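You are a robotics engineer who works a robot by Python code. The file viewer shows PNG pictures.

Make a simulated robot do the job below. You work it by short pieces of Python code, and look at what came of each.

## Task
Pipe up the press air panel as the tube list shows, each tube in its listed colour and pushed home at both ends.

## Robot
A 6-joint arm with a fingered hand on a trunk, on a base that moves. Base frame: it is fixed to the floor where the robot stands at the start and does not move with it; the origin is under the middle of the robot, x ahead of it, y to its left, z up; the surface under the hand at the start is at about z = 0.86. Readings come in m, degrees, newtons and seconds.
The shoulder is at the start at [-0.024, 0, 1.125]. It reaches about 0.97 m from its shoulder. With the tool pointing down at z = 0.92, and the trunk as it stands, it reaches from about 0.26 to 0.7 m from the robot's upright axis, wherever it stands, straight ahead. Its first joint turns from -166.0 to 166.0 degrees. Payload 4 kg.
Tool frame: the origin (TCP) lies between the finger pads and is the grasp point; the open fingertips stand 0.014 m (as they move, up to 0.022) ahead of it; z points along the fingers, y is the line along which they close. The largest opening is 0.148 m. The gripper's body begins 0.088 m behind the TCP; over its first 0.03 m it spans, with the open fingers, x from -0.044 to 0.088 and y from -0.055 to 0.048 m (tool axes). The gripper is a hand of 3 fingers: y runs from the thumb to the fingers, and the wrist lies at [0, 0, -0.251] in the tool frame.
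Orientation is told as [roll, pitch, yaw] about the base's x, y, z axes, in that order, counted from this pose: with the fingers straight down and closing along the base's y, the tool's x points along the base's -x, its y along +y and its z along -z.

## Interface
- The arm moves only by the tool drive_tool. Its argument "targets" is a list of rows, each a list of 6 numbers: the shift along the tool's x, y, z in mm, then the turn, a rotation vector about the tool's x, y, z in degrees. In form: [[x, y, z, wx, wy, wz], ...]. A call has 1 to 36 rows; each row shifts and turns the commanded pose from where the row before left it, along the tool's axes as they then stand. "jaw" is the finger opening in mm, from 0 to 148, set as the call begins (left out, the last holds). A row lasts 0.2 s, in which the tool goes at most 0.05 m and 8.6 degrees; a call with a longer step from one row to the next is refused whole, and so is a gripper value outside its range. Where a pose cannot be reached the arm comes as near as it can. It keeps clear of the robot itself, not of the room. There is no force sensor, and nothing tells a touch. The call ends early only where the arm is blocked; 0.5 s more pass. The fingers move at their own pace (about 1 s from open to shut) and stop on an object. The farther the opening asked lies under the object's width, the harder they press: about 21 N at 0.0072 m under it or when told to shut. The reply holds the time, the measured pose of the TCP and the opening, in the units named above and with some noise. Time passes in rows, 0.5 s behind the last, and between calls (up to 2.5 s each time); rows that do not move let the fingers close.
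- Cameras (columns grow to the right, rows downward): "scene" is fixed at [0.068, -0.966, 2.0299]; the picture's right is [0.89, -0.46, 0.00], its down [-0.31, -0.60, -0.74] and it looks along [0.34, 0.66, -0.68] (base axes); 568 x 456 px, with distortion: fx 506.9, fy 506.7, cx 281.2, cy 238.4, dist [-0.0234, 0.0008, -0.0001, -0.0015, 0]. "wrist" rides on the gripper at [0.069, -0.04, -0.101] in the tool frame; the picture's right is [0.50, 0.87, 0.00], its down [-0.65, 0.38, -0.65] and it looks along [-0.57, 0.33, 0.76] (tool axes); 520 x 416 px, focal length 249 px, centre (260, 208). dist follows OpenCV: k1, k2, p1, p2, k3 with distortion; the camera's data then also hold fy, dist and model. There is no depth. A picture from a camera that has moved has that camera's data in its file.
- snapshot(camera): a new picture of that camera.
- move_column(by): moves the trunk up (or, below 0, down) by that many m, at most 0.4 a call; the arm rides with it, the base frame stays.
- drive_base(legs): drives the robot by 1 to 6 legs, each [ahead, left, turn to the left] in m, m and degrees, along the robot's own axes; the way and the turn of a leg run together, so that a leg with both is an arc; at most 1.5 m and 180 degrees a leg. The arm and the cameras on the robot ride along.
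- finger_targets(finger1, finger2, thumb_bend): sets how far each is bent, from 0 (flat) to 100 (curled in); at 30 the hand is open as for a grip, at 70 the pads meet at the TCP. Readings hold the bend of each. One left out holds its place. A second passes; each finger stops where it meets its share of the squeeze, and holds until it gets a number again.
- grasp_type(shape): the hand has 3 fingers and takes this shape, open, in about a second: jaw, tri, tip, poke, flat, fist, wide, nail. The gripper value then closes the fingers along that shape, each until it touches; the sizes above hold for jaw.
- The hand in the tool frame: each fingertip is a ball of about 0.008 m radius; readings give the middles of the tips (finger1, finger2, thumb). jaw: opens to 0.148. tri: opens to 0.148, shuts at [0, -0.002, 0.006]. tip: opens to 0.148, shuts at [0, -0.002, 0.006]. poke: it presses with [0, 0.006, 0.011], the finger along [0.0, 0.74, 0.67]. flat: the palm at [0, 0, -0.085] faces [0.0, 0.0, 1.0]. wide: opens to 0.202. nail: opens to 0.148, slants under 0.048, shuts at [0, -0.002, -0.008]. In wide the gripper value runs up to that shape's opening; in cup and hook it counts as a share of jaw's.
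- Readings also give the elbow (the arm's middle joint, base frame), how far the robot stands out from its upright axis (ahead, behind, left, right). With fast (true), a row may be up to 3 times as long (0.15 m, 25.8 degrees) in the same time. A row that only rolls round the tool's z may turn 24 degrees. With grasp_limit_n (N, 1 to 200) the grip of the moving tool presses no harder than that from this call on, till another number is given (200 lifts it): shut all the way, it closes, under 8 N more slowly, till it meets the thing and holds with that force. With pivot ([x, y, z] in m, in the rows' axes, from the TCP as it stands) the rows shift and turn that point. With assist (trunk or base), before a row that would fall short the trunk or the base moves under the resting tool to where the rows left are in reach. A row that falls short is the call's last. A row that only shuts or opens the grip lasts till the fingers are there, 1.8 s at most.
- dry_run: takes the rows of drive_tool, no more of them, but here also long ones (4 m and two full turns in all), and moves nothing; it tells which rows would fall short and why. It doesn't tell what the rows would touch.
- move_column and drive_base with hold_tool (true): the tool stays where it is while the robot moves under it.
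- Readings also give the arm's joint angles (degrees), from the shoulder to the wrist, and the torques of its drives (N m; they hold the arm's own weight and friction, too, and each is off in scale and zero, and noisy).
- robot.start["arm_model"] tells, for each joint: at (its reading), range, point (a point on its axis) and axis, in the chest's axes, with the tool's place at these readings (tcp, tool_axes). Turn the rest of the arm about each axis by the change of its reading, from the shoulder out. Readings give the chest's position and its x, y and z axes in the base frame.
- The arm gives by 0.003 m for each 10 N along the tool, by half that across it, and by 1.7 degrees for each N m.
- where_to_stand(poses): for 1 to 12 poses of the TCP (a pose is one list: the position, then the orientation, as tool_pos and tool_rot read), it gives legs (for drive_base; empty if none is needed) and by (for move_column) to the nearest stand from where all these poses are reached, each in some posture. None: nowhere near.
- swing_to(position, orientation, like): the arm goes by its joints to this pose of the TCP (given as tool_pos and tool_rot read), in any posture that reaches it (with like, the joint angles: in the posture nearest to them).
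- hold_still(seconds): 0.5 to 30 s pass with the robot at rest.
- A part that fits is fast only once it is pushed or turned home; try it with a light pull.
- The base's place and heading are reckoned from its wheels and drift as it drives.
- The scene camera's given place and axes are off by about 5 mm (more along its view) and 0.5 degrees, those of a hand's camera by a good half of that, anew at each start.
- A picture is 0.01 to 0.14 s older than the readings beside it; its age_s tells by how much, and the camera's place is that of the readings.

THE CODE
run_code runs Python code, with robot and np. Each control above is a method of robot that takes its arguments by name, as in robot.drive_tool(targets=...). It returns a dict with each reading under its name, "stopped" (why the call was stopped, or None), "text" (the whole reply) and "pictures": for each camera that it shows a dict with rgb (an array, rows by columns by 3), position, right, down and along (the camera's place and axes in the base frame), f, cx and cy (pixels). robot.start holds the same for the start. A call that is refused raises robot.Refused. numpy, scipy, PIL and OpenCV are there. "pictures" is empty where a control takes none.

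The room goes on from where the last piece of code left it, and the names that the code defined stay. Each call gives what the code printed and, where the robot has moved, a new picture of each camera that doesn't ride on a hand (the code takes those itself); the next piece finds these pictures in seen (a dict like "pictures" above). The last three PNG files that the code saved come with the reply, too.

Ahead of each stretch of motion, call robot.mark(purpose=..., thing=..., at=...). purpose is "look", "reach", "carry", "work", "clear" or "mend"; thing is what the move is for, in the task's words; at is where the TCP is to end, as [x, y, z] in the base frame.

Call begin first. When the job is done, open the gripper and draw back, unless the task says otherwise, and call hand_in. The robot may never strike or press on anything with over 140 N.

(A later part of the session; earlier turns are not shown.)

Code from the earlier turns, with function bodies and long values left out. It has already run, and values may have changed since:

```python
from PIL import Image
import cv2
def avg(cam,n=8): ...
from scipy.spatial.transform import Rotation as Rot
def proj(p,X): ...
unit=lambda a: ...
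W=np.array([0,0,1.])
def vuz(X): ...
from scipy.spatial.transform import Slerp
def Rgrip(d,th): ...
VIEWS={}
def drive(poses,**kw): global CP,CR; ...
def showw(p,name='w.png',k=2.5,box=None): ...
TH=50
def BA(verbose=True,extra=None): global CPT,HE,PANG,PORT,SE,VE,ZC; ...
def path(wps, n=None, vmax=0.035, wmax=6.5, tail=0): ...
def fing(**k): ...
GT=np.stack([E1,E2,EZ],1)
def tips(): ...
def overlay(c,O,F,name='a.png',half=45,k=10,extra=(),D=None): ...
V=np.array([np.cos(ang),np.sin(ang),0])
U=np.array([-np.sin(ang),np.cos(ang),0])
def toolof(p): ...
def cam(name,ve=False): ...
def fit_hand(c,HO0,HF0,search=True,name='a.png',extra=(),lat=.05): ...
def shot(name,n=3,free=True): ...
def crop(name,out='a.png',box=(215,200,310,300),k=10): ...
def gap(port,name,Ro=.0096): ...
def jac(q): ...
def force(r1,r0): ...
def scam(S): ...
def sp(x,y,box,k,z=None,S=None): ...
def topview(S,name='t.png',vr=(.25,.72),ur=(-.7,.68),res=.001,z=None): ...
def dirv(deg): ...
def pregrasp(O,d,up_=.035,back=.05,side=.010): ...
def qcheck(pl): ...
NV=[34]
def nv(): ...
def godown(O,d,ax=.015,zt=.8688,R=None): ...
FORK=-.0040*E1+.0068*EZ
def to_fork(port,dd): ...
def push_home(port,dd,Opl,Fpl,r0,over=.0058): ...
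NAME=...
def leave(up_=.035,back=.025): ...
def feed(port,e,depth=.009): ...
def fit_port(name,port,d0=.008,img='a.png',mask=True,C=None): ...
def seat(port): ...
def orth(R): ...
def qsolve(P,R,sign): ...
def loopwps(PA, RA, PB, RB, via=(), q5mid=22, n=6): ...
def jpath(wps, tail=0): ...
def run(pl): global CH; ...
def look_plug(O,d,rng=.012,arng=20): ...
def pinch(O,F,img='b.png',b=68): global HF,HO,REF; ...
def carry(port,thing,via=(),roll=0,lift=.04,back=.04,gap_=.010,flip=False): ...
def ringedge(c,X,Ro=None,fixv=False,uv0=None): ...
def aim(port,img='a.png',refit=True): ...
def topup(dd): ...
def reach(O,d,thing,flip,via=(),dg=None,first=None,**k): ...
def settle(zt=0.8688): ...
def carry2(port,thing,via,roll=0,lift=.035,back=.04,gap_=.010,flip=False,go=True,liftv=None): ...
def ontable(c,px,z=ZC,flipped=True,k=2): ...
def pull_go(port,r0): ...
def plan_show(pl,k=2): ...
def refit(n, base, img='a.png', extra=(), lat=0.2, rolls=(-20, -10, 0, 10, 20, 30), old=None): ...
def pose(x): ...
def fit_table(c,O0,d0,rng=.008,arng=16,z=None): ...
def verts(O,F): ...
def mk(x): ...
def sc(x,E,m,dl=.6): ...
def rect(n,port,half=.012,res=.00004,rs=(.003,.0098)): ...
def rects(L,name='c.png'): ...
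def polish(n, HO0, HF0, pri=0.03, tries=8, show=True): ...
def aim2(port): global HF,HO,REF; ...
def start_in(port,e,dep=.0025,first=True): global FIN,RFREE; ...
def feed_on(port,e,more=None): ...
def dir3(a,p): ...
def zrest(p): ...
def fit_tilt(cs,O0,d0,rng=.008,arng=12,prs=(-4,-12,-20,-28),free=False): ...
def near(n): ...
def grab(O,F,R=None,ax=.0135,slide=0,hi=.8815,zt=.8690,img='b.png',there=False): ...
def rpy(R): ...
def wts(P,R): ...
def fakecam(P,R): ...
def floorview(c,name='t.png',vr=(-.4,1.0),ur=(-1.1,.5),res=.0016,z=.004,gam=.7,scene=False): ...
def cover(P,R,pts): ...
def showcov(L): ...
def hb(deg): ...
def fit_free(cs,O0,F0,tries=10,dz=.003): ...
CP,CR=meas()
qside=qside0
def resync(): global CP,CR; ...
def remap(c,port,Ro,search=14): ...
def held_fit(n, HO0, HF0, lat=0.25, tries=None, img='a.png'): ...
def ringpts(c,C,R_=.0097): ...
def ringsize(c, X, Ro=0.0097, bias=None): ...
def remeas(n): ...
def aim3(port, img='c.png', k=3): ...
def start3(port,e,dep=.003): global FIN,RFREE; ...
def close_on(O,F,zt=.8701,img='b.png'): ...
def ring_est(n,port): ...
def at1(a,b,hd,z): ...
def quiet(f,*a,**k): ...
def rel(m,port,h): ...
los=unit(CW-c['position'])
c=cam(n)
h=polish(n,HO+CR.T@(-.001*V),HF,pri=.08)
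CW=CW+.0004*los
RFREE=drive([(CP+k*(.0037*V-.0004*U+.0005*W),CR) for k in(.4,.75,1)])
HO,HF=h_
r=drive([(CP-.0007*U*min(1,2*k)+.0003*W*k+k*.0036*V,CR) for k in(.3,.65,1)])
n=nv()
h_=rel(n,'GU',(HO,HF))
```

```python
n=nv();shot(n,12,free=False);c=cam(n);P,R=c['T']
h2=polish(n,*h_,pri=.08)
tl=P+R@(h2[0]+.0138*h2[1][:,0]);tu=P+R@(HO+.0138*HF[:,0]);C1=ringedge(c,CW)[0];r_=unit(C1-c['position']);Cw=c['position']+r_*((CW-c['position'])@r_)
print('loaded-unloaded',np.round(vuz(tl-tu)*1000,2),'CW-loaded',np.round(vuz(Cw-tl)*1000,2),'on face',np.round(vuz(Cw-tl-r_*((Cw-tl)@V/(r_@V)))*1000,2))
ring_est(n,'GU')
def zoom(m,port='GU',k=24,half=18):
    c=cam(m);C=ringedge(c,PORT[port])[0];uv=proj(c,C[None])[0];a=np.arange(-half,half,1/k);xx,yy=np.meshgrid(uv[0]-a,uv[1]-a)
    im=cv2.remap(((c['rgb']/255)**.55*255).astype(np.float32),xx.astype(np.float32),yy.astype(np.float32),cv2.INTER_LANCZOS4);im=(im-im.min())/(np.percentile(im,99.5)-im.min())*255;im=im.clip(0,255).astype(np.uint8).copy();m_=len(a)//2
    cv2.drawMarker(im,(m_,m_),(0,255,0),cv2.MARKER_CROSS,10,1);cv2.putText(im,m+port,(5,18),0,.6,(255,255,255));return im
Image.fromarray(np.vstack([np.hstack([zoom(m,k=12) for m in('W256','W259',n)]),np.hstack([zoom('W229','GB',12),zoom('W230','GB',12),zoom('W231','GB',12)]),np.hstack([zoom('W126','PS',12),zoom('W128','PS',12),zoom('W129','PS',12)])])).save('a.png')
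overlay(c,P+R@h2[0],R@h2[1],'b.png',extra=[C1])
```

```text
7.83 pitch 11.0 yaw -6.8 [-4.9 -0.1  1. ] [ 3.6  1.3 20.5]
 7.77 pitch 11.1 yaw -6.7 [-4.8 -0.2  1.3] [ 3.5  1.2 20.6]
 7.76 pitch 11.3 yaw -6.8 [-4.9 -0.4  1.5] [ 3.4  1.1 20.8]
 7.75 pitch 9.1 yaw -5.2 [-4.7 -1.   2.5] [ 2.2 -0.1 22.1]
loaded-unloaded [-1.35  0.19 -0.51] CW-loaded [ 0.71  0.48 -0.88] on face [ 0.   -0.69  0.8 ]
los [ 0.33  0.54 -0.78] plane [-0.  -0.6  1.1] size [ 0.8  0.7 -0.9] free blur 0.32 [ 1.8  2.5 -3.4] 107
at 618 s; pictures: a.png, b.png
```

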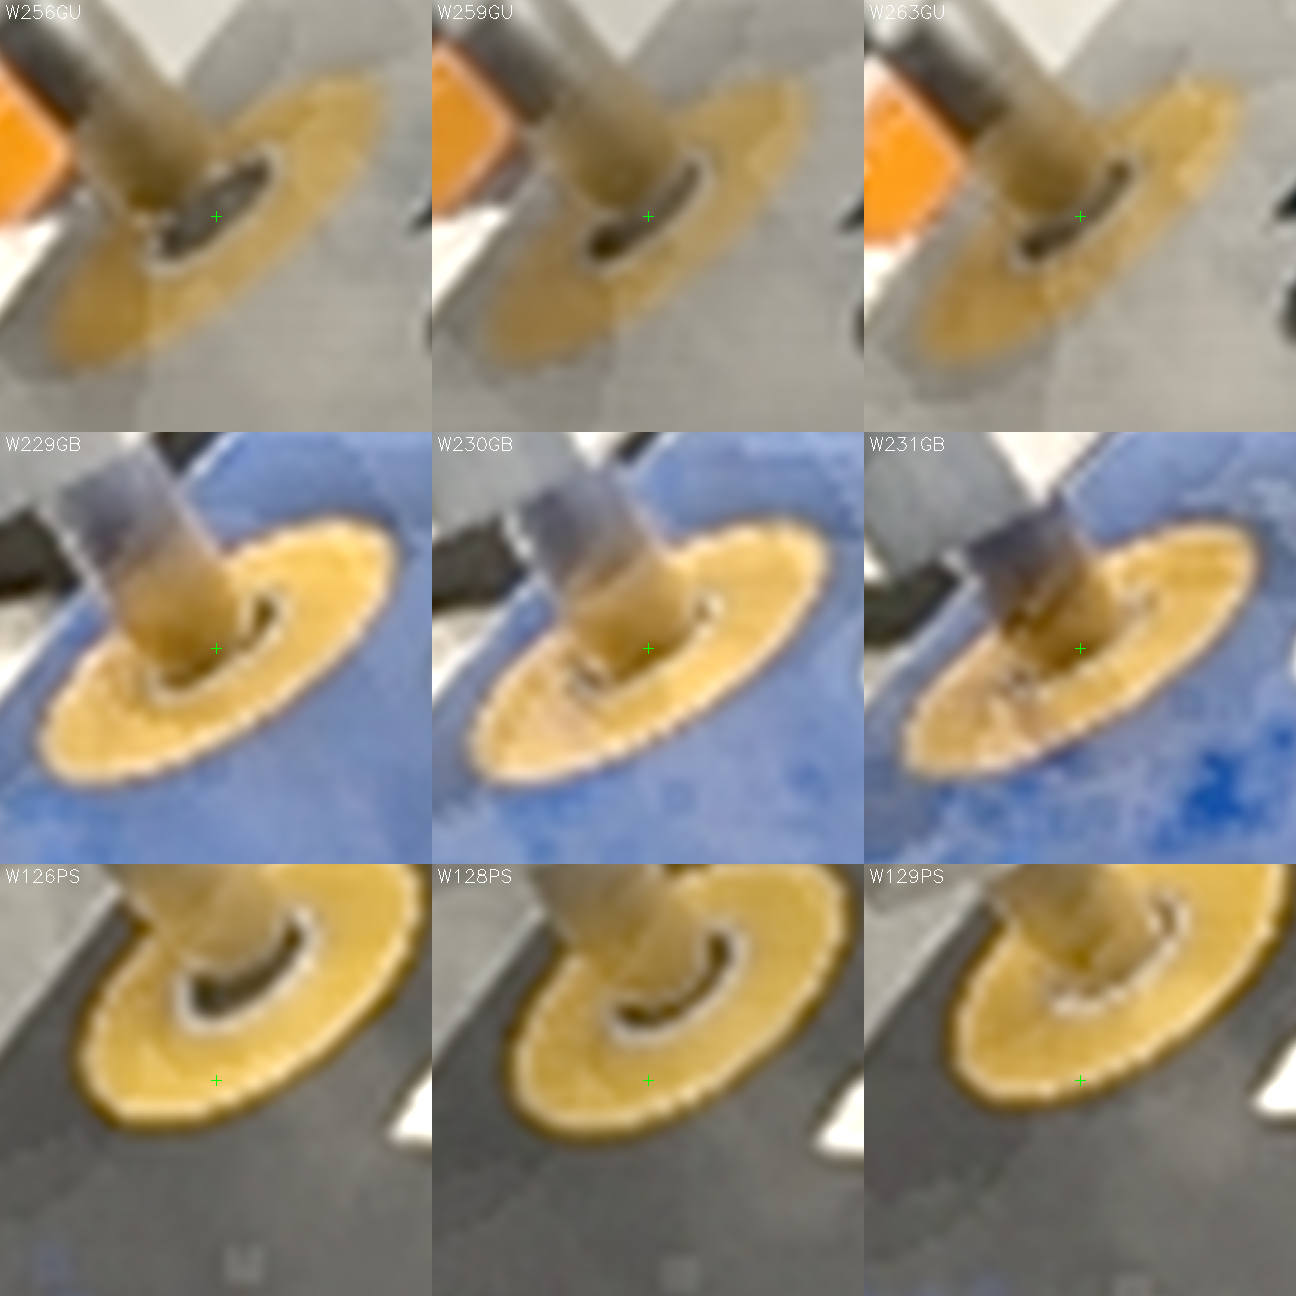

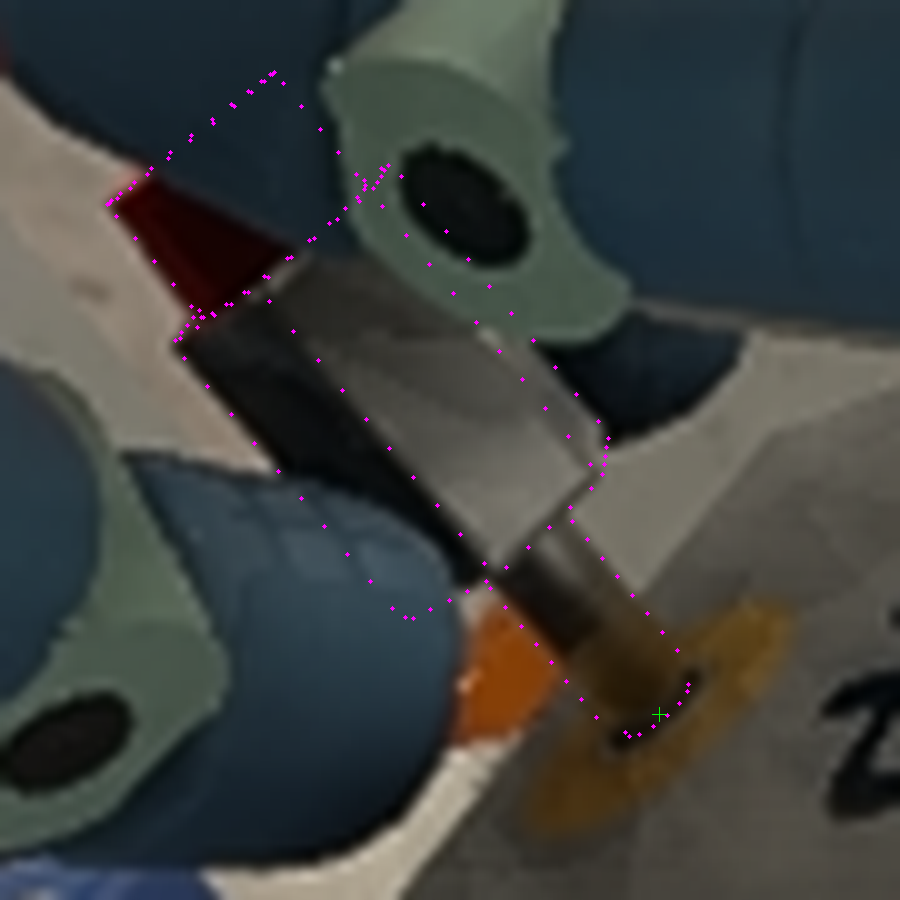

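```python
CW=Cw-.001*r_;PORT['GU']=CW.copy()
RFREE=drive([(CP-.003*V,CR),(CP-.0048*V-.0007*U+.0008*W,CR),(CP-.0045*V-.001*U+.0012*W,CR)]);tips()
n=nv();shot(n,8,free=False);HO,HF=polish(n,HO,HF,pri=.15)
e=aim3('GU','a.png')
Image.fromarray(np.hstack([zoom(m,k=12) for m in('W259','W263',n)])).save('b.png')
```

```text
t 618.5 stop None tcp [0.6236 0.413  1.1945] err mm [ 1.4 -2.1 -0.1] deg [ 0.29 -0.19 -0.15] q [-52.5  36.5  54.9 147.5 -50.4  47.9] tq [ -2.11 -23.33  -8.18  -0.29   0.6    0.08] bend [65.0, 64.0, 95.0] op 0.0263
tips [[-9.6, 13.3, 7.9], [-8.7, -13.9, 7.7], [-24.6, -0.2, -28.2]] world [[0.6227, 0.4004, 1.1814], [0.6207, 0.4274, 1.1839], [0.5867, 0.4095, 1.1995]]
 7.42 pitch 9.1 yaw -4.4 [-5.4 -1.1  2.3] [ 3.9  0.1 22.1]
 7.36 pitch 10.2 yaw -4.8 [-5.5 -1.7  3.2] [ 3.7 -0.3 22.7]
 7.35 pitch 9.0 yaw -4.3 [-5.4 -1.1  2.3] [ 3.9  0.1 22.1]
 7.33 pitch 10.1 yaw -5.7 [-5.5 -0.7  1.7] [ 4.6  1.  21.5]
W265 ring moved [-0.1 -0.1 -0.1] port - tip mm [ 0.46  1.95 -0.6 ] axis left 0.4 up 0.5
at 618 s; pictures: scene, a.png, b.png
```

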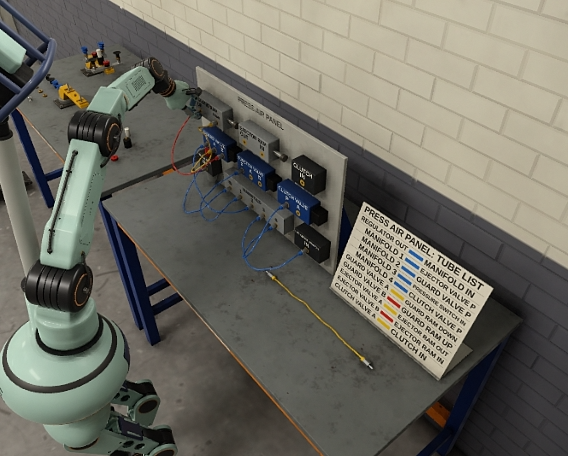

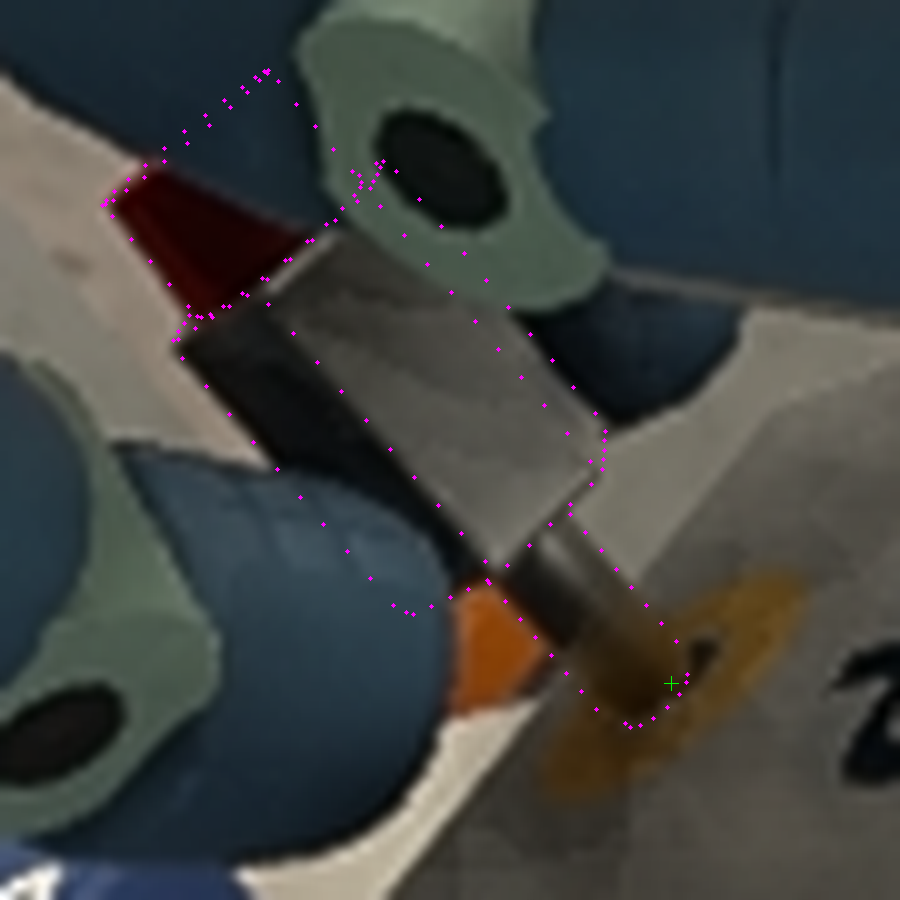

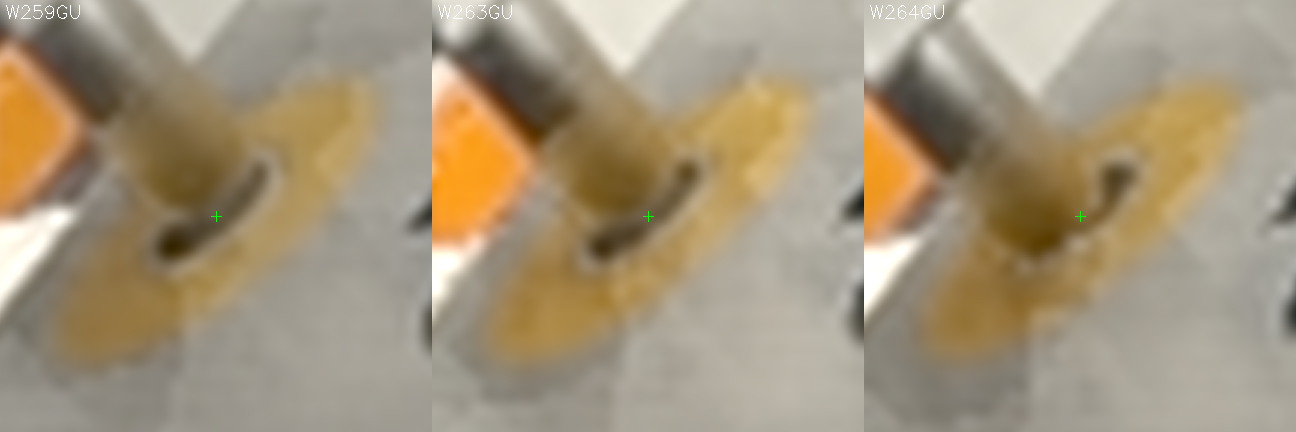

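```python
r=drive([(CP+.0013*U-.0002*W,CR),(CP+.0019*U-.0002*W+.0006*V,CR),(CP+.0019*U-.0001*W+.0014*V,CR)]);print('force',np.round(force(r,RFREE),1));tips()
n=nv();shot(n,8,free=False);h_=polish(n,HO,HF,pri=.15)
e=aim3('GU','a.png')
Image.fromarray(np.hstack([zoom(m,k=12) for m in('W263','W264',n)])).save('b.png')
```

```text
t 619.2 stop None tcp [0.625  0.4149 1.1947] err mm [ 1.4 -2.1  0.2] deg [ 0.29 -0.19 -0.15] q [-52.5  36.9  54.1 147.6 -50.8  47.7] tq [ -1.79 -23.08  -7.77  -0.36   0.72   0.07] bend [65.0, 64.0, 95.0] op 0.0263
force [ 1.2  0.3 -0.6]
tips [[-9.6, 13.3, 7.9], [-8.7, -13.9, 7.7], [-24.6, -0.2, -28.2]] world [[0.6241, 0.4023, 1.1816], [0.6222, 0.4293, 1.1841], [0.5881, 0.4113, 1.1997]]
 7.44 pitch 8.7 yaw -4.7 [-5.4 -1.1  2.5] [ 3.7  0.2 22.4]
 7.42 pitch 9.3 yaw -5.0 [-5.4 -1.4  3. ] [ 3.5 -0.  22.7]
 7.42 pitch 9.6 yaw -5.1 [-5.5 -1.5  3.3] [ 3.5 -0.1 22.9]
 7.37 pitch 8.9 yaw -4.7 [-5.5 -1.2  2.7] [ 3.6  0.2 22.5]
W267 ring moved [ 0.2 -0.2 -0.1] port - tip mm [-0.29 -0.06 -1.15] axis left 0.4 up 0.6
at 619 s; pictures: scene, a.png, b.png
```

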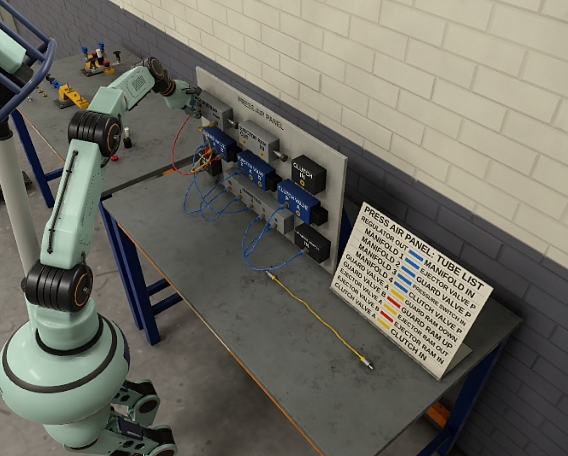

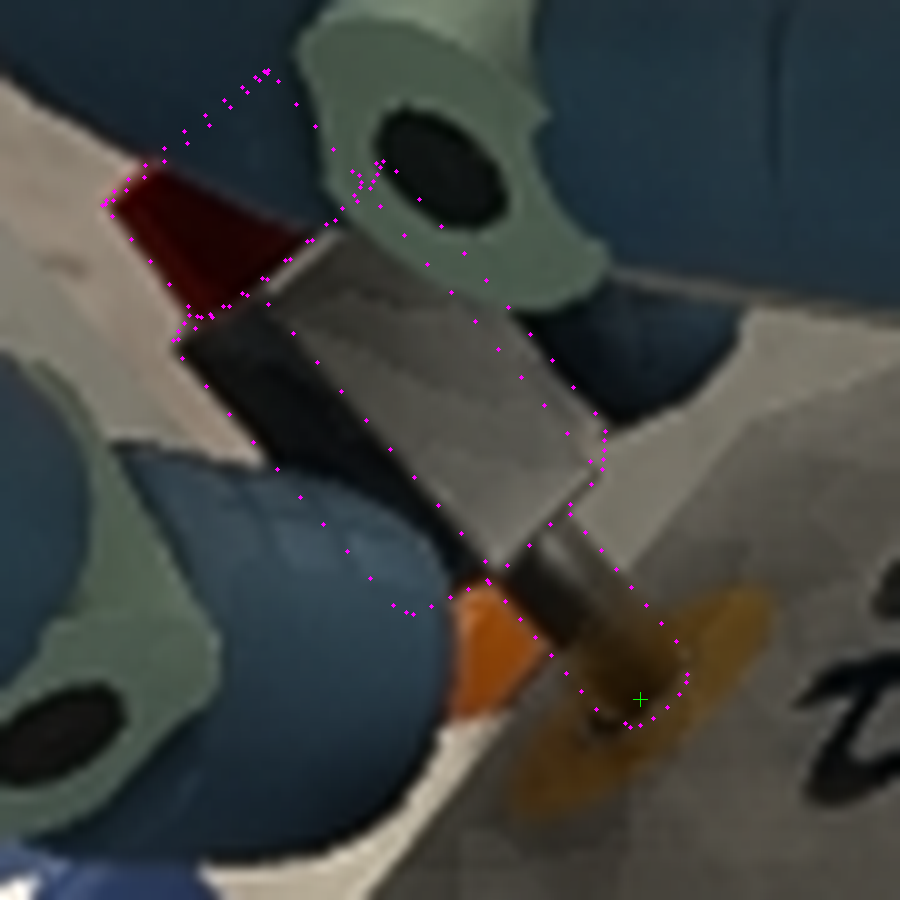

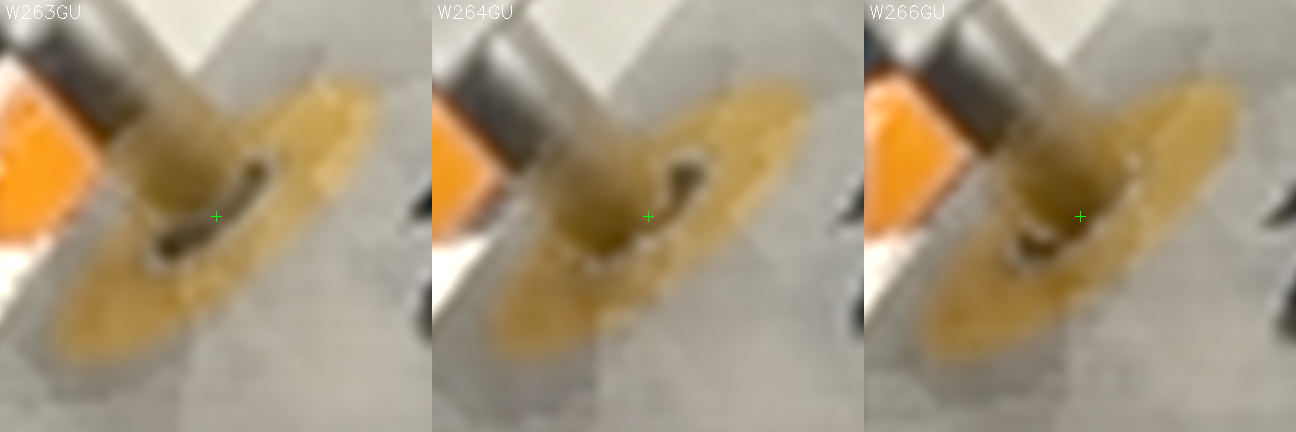

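```python
b=CP+.0013*V-.0019*U
r=drive([(b-.0004*U-.0002*W+.0003*V,CR),(b-.0005*U-.0003*W+.0015*V,CR),(b-.0005*U-.0003*W+.003*V,CR)]);print('force',np.round(force(r,RFREE),1));tips()
n=nv();shot(n,8,free=False);h_=polish(n,HO,HF,pri=.15)
e=aim3('GU','a.png')
Image.fromarray(np.hstack([zoom(m,k=12) for m in('W264','W266',n)])).save('b.png')
```

```text
t 620.1 stop None tcp [0.6274 0.4145 1.1953] err mm [-0.5 -0.2  1.1] deg [ 0.27  0.01 -0.13] q [-52.2  37.3  53.5 148.1 -50.9  47.1] tq [ -0.51 -23.5   -8.1   -0.76   0.77   0.11] bend [65.0, 64.0, 94.0] op 0.0263
force [ 2.9 -0.8 -0.2]
tips [[-10.3, 11.8, 7.8], [-10.0, -13.7, 8.1], [-24.6, -0.2, -28.2]] world [[0.6257, 0.4033, 1.1819], [0.6238, 0.4287, 1.1835], [0.5905, 0.4109, 1.2004]]
 7.27 pitch 10.7 yaw -3.5 [-5.9 -0.6  1.7] [ 4.  -0.3 21.7]
 7.25 pitch 10.5 yaw -3.5 [-5.9 -0.7  1.8] [ 4.  -0.4 21.8]
 7.21 pitch 10.4 yaw -3.4 [-5.9 -0.6  1.8] [ 3.9 -0.4 21.9]
 7.21 pitch 10.4 yaw -3.4 [-5.9 -0.7  1.8] [ 3.9 -0.4 21.9]
W269 ring moved [ 0.6 -1.4 -0.7] port - tip mm [-3.18 -0.45 -2.  ] axis left 0.4 up 0.4
at 620 s; pictures: scene, a.png, b.png
```

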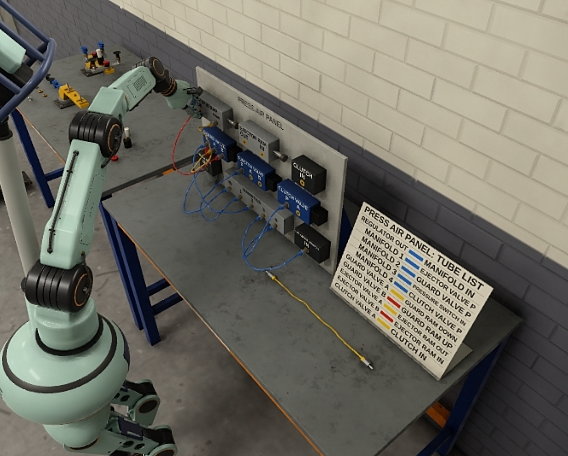

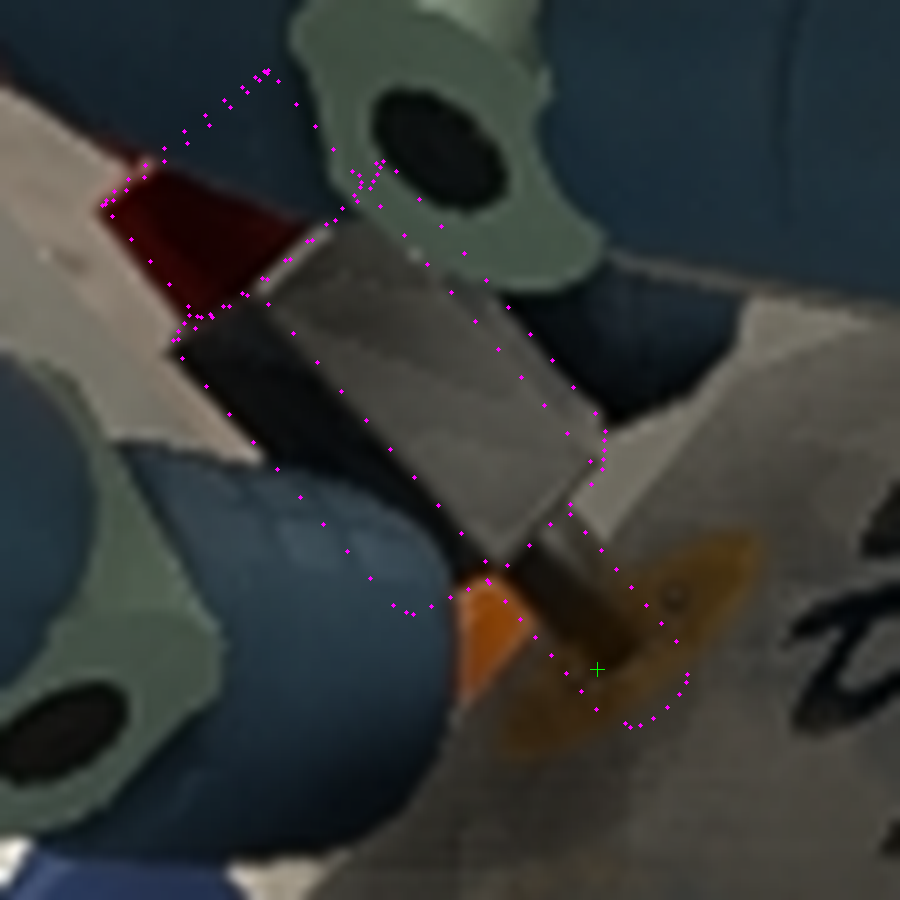

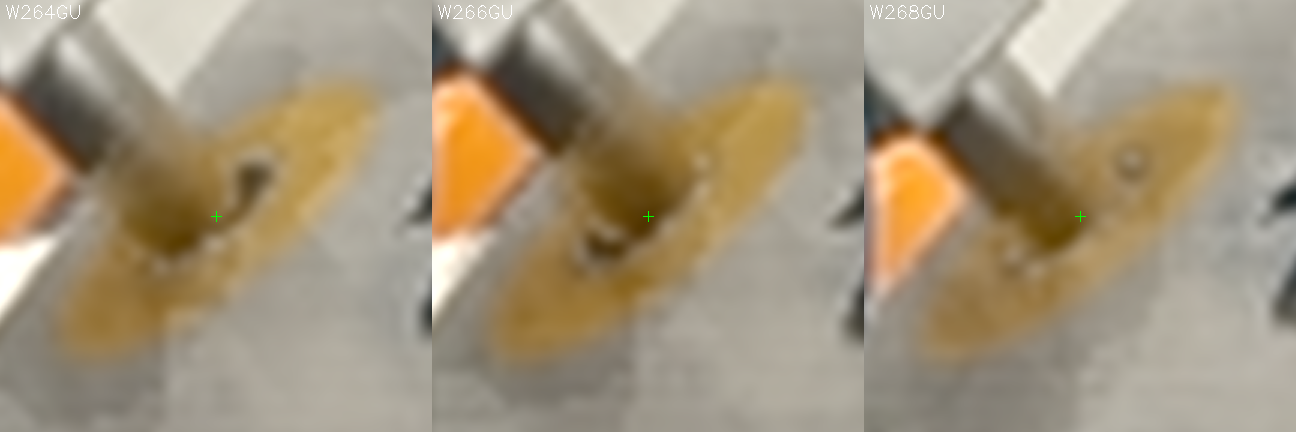

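```python
HO,HF=h_;REF=n
dd,O_,F_=fit_port(n,'GU',img='c.png')
r=drive([(CP+k*(.0042*V+.0002*U),CR) for k in(.35,.7,1)]);print('force',np.round(force(r,RFREE),1));tips()
n=nv();shot(n,4,free=False);dd=fit_port(n,'GU')[0]
```

```text
W268 shoulder off face 10.3 mm roll,pitch,yaw [-9.8 -2.7  1.6] score 8.60 pinch in plug [-5.9 -0.5  1.3] ring-map [-0.  -0.4  2.3]
t 621.0 stop None tcp [0.6319 0.414  1.1939] err mm [-0.2 -0.8 -0.3] deg [ 0.27  0.01 -0.03] q [-51.9  38.2  51.6 148.7 -51.5  46.1] tq [  0.27 -22.77  -9.17  -0.96   1.13   0.03] bend [65.0, 64.0, 95.0] op 0.0257
force [ 5.5 -0.3 -0.3]
tips [[-11.0, 11.9, 6.9], [-9.6, -14.8, 7.7], [-24.1, 0.2, -27.7]] world [[0.6291, 0.4026, 1.1807], [0.6282, 0.4293, 1.1828], [0.5957, 0.4101, 1.199]]
W270 shoulder off face 7.1 mm roll,pitch,yaw [-9.7 -1.8  1.7] score 8.57 pinch in plug [-5.6 -0.6  2.5] ring-map [0. 0. 0.]
at 621 s; pictures: scene, c.png, a.png
```

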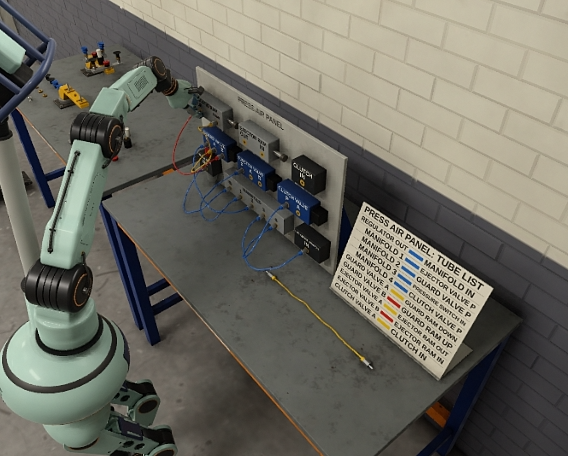

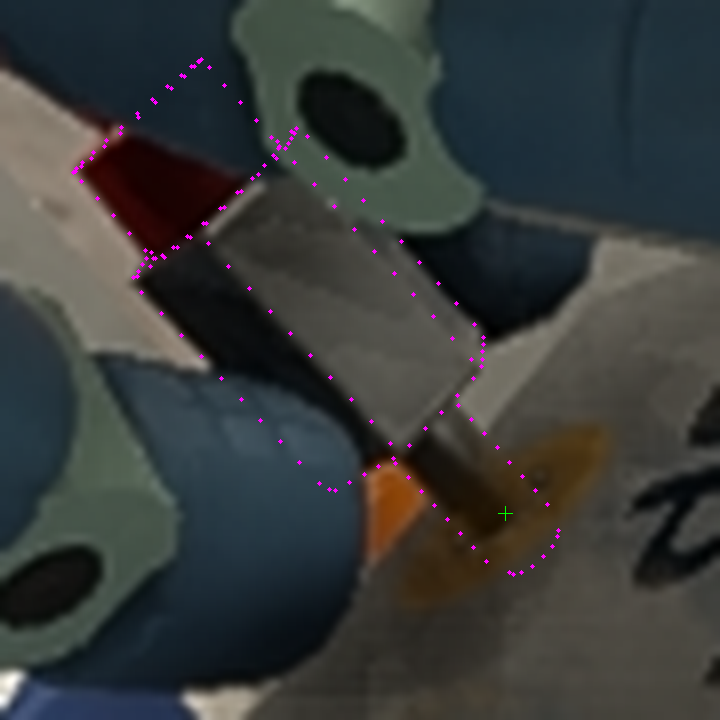

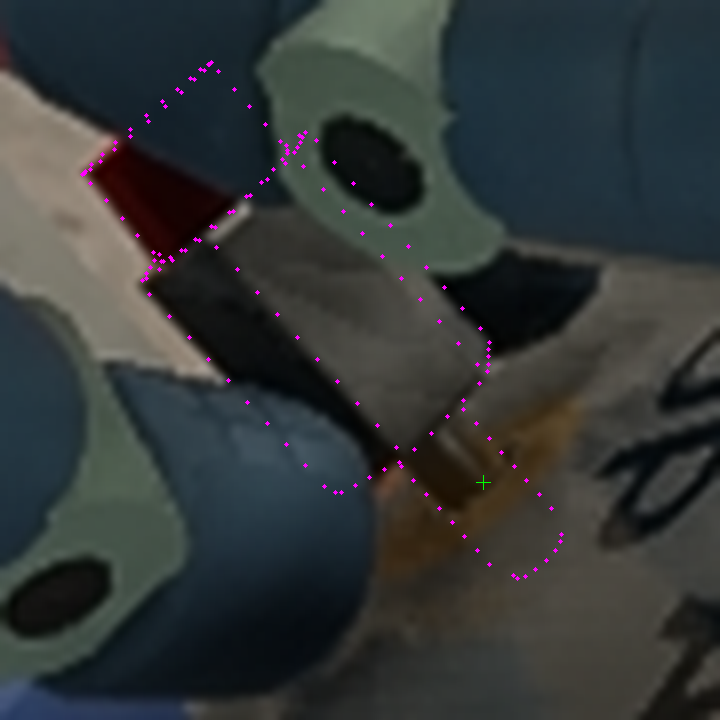

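```python
r=fing(finger1=62.5,finger2=62.5)
n=nv();shot(n,3);dd,O_,F_=fit_port(n,'GU',img='b.png',mask=False);assert dd<.0115 and abs(F_[:,0]@V)>.98
P,R=cam(n)['T'];rear=O_-.028*F_[:,0];C=O_+dd*F_[:,0];axis=C+((rear-C)@V)*V
tgt=axis*.7+rear*.3-.0085*V
Rf=Rot.from_rotvec(V*np.radians(3)).as_matrix()@Rgrip(V,TH);Rf=Slerp([0,1],Rot.from_matrix([CR,Rf]))(.75).as_matrix()
Pf=tgt-Rf@FORK+(CP-P)*.5;print('to fork',np.round(vuz(Pf-CP)*1000,1),np.round(qside(Pf,Rf,1)),np.round(FORK@GT*1000,1))
showw(VIEWS[n],'a.png',2)
```

```text
t 622.2 stop None tcp [0.6318 0.4135 1.1938] err mm [-0.3 -1.3 -0.4] deg [ 0.27  0.01 -0.13] q [-51.8  38.3  51.5 148.6 -51.4  46.2] tq [ -2.01 -23.97  -8.24  -0.53   0.84   0.1 ] bend [63.0, 62.0, 94.0] op 0.0254
tips [[-11.3, 18.3, 5.2], [-12.0, -19.1, 5.9], [-24.9, 0.1, -27.4]] world [[0.6283, 0.3956, 1.1813], [0.6248, 0.4328, 1.1827], [0.5952, 0.4097, 1.1981]]
W271 shoulder off face 8.0 mm roll,pitch,yaw [-7.4 -3.1  0.3] score 6.60 pinch in plug [-6.1 -2.8  3.1] ring-map [0. 0. 0.]
to fork [-37.7   2.8  -7.3] [-57.  32.   0.  68. 129. -46.  70.] [-4.   0.   6.8]
at 622 s; pictures: scene, b.png, a.png
```

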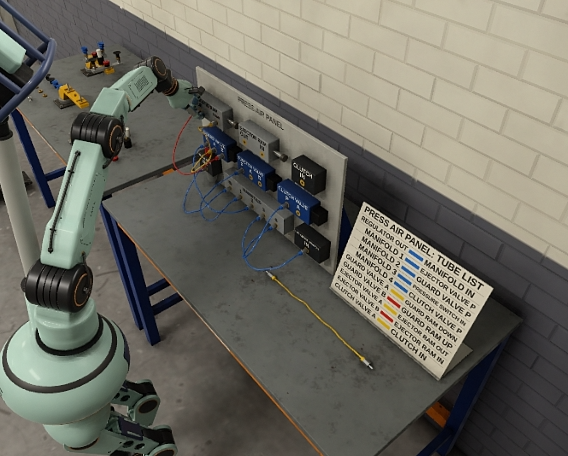

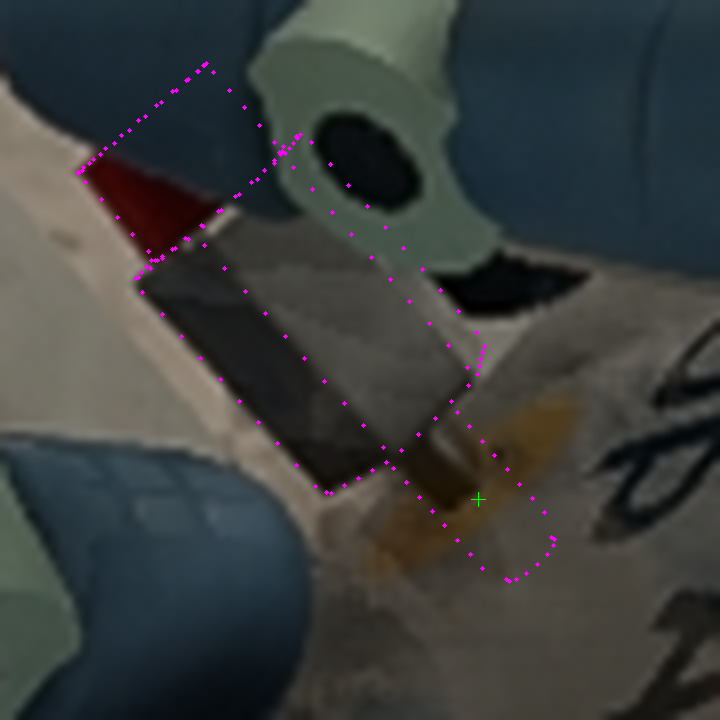

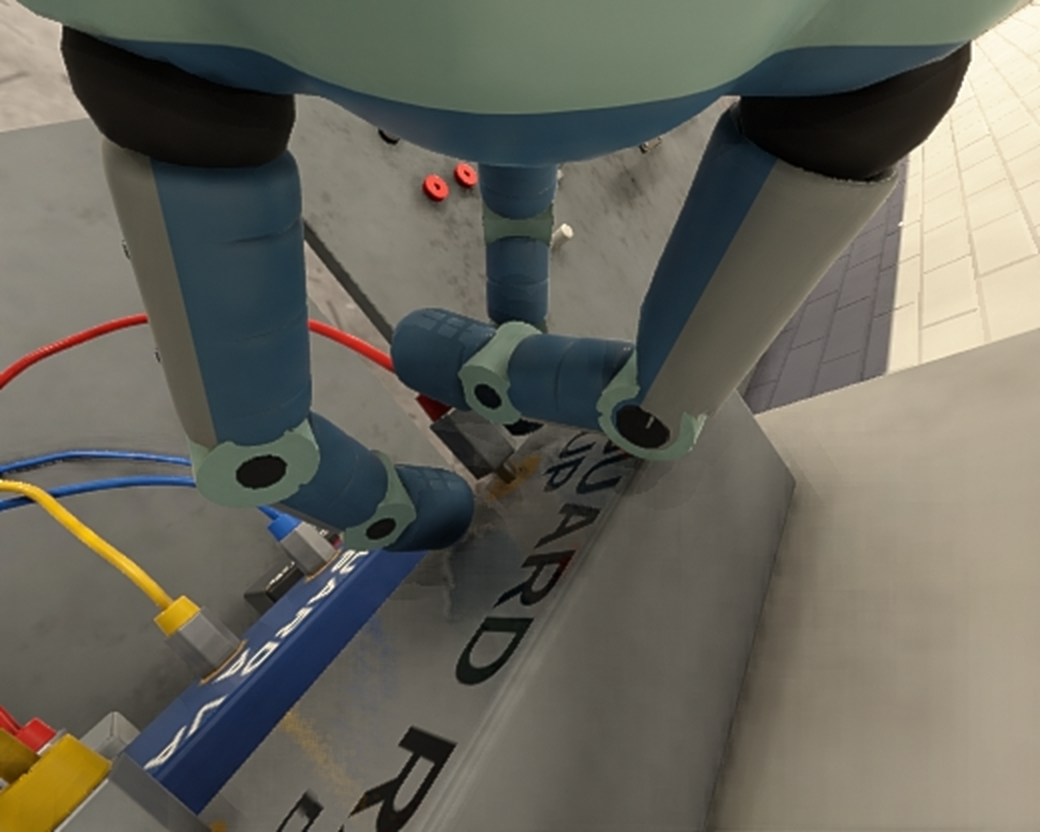

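```python
dd,O_,F_=fit_port('W270','GU',img=None);P,R=cam('W270')['T']
rear=O_-.028*F_[:,0];C=O_+dd*F_[:,0];axis=C+((rear-C)@V)*V;tgt=axis*.6+rear*.4-.009*V
Rf=Rot.from_rotvec(V*np.radians(3)).as_matrix()@Rgrip(V,TH);Rf=Slerp([0,1],Rot.from_matrix([CR,Rf]))(.6).as_matrix()
Pf=tgt-Rf@FORK+(CP-P)*.5;print('to fork',np.round(vuz(Pf-CP)*1000,1),np.round(qside(Pf,Rf,1)))
r=run(path([(Pf,Rf,3)]));r0=r
n=nv();shot(n,3);showw(VIEWS[n],'a.png',2);dd,Opl,Fpl=fit_port(n,'GU',img='b.png',mask=False);tips()
```

```text
W270 shoulder off face 7.1 mm roll,pitch,yaw [-9.7 -1.8  1.7] score 8.57 pinch in plug [-5.6 -0.6  2.5] ring-map [0. 0. 0.]
to fork [-36.9   1.9  -7.3] [-56.  32.   0.  68. 132. -46.  66.]
t 623.5 stop None tcp [0.5957 0.4156 1.1875] err mm [ 0.5 -1.1  0.6] deg [ 0.14 -0.3   0.11] q [-56.1  31.7  68.  132.1 -45.3  66.2] tq [ -2.3  -20.69  -8.12  -0.36   0.36   0.02] bend [62.0, 62.0, 94.0] op 0.0265
W272 shoulder off face 6.0 mm roll,pitch,yaw [-11.2  -3.8   1.2] score 7.12 pinch in plug [-43.5  -0.3  -3.3] ring-map [-0.  -0.3  1. ]
tips [[-11.6, 18.5, 6.1], [-12.0, -19.1, 5.9], [-24.9, 0.1, -27.4]] world [[0.5929, 0.3977, 1.1739], [0.591, 0.4352, 1.1758], [0.5587, 0.414, 1.1882]]
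at 623 s; pictures: scene, a.png, b.png
```

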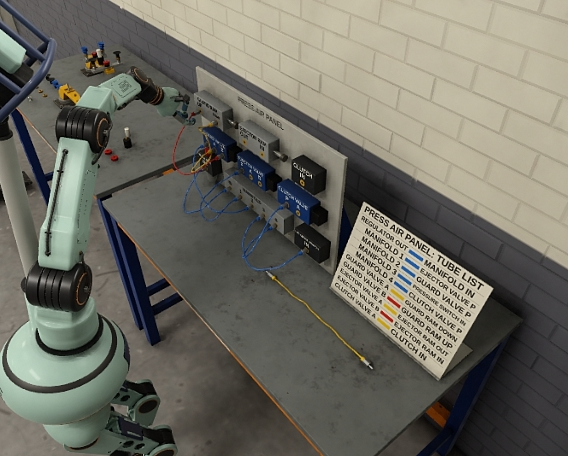

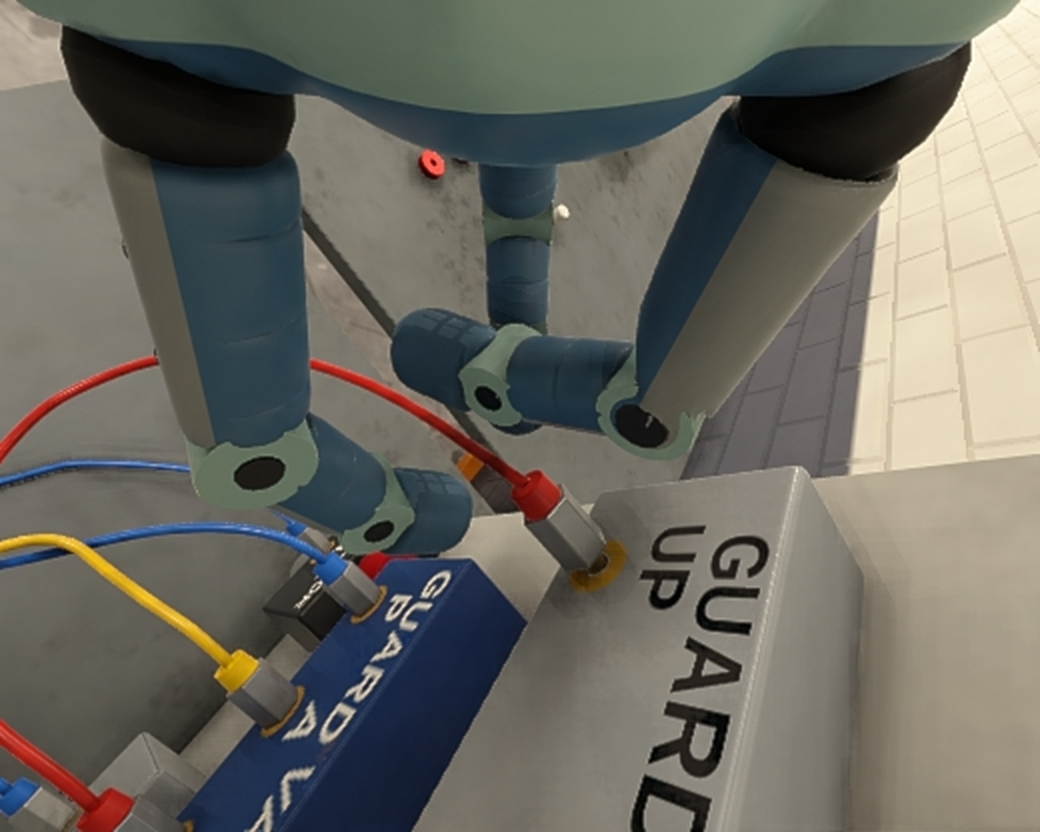

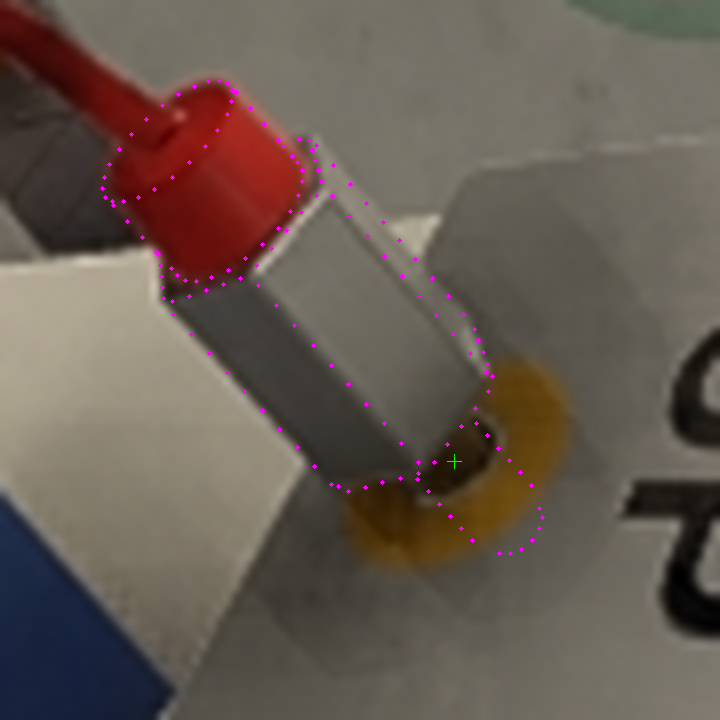

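```python
r=fing(finger1=70,finger2=70)
n=nv();shot(n,3);dd,Opl,Fpl=fit_port(n,'GU',img='c.png')
dd=push_home('GU',dd,Opl,Fpl,r0)
```

```text
t 624.8 stop None tcp [0.5957 0.4159 1.1872] err mm [ 0.5 -0.8  0.3] deg [-0.06 -0.11  0.12] q [-56.1  31.7  67.9 132.3 -45.4  66.1] tq [ -2.   -21.67  -7.96  -0.51   0.48   0.1 ] bend [69.0, 70.0, 97.0] op 0.0261
tips [[-4.7, 8.0, 6.1], [-4.6, -7.7, 5.9], [-23.3, -0.6, -28.3]] world [[0.5972, 0.4084, 1.1792], [0.5964, 0.4241, 1.1802], [0.5591, 0.4149, 1.1898]]
W273 shoulder off face 6.1 mm roll,pitch,yaw [-11.4  -3.8   1. ] score 7.73 pinch in plug [-38.2  -0.8   1.2] ring-map [-0.  -0.3  1.1]
t 626.0 stop None tcp [0.6043 0.418  1.1865] err mm [-6.   1.3 -0.4] deg [0.02 0.19 0.13] q [-55.5  33.5  64.5 134.2 -46.3  63.6] tq [  3.55 -24.49 -11.64  -2.43   1.92   0.01] bend [69.0, 70.0, 98.0] op 0.0278
push 15.1 mm, force [15.3  0.7  3.3]
tips [[-3.9, 8.1, 5.8], [-2.6, -5.7, 7.4], [-25.0, 0.6, -30.1]] world [[0.6061, 0.4103, 1.1792], [0.6076, 0.4242, 1.1798], [0.5653, 0.4157, 1.1893]]
W274 shoulder off face -0.6 mm roll,pitch,yaw [-12.4  -1.4  -2.2] score 7.33 pinch in plug [-35.4  -1.5   0.6] ring-map [-0.  -0.5  0.1]
at 626 s; pictures: scene, c.png, b.png
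```

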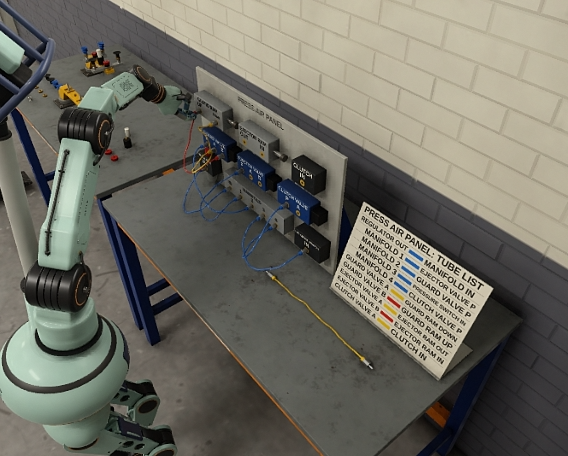

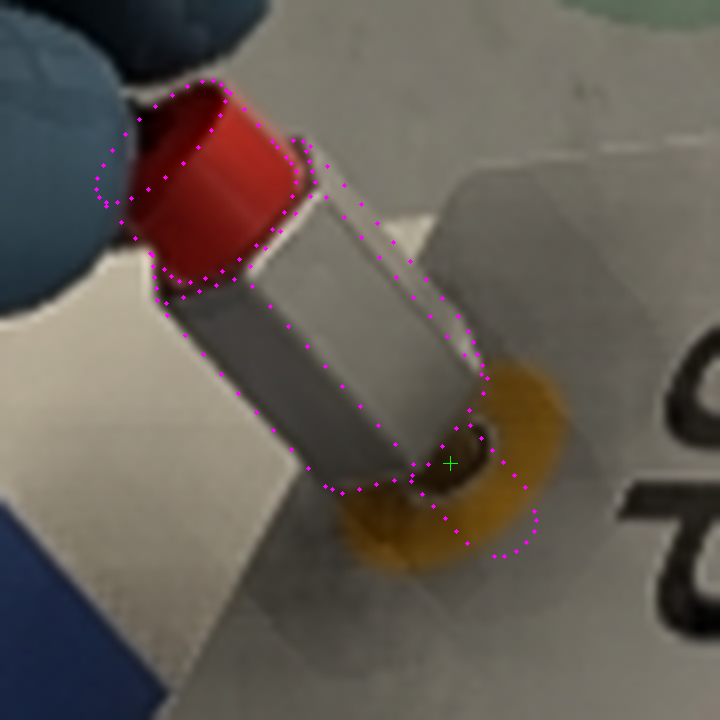

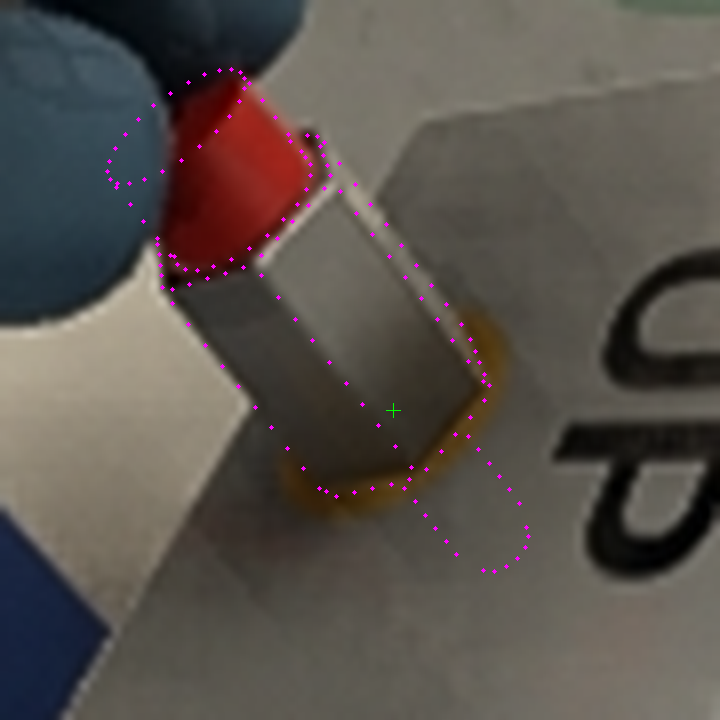

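```python
pull_go('GU',r0)
S=avg('scene',5);topview(S)
showw(VIEWS['W%d'%NV[0]],'b.png',2)
```

```text
t 627.1 stop None tcp [0.6    0.4161 1.1869] err mm [ 1.8 -0.6  0. ] deg [ 0.14 -0.1   0.22] q [-55.9  32.4  66.7 132.8 -45.7  65.4] tq [ -1.69 -21.42  -8.12  -0.4    0.47   0.07] bend [70.0, 69.0, 98.0] op 0.0268
pull [ 1.   0.1 -0. ]
t 628.1 stop None tcp [0.6    0.4151 1.1874] err mm [ 1.8 -1.6  0.5] deg [ 0.14 -0.1   0.22] q [-55.9  32.3  66.9 132.7 -45.6  65.5] tq [ -2.19 -21.55  -7.62  -0.43   0.47   0.04] bend [62.0, 62.0, 94.0] op 0.0263
tips [[-10.8, 18.7, 6.5], [-10.3, -19.0, 5.6], [-24.5, 0.2, -27.5]] world [[0.598, 0.397, 1.1741], [0.5961, 0.4346, 1.1772], [0.5632, 0.4133, 1.1885]]
W275 shoulder off face -0.4 mm roll,pitch,yaw [-14.6   0.5  -0.3] score 7.16 pinch in plug [-45.1  -0.4  -6.3] ring-map [-0.  -0.8  1. ]
at 628 s; pictures: scene, a.png, t.png, b.png
```

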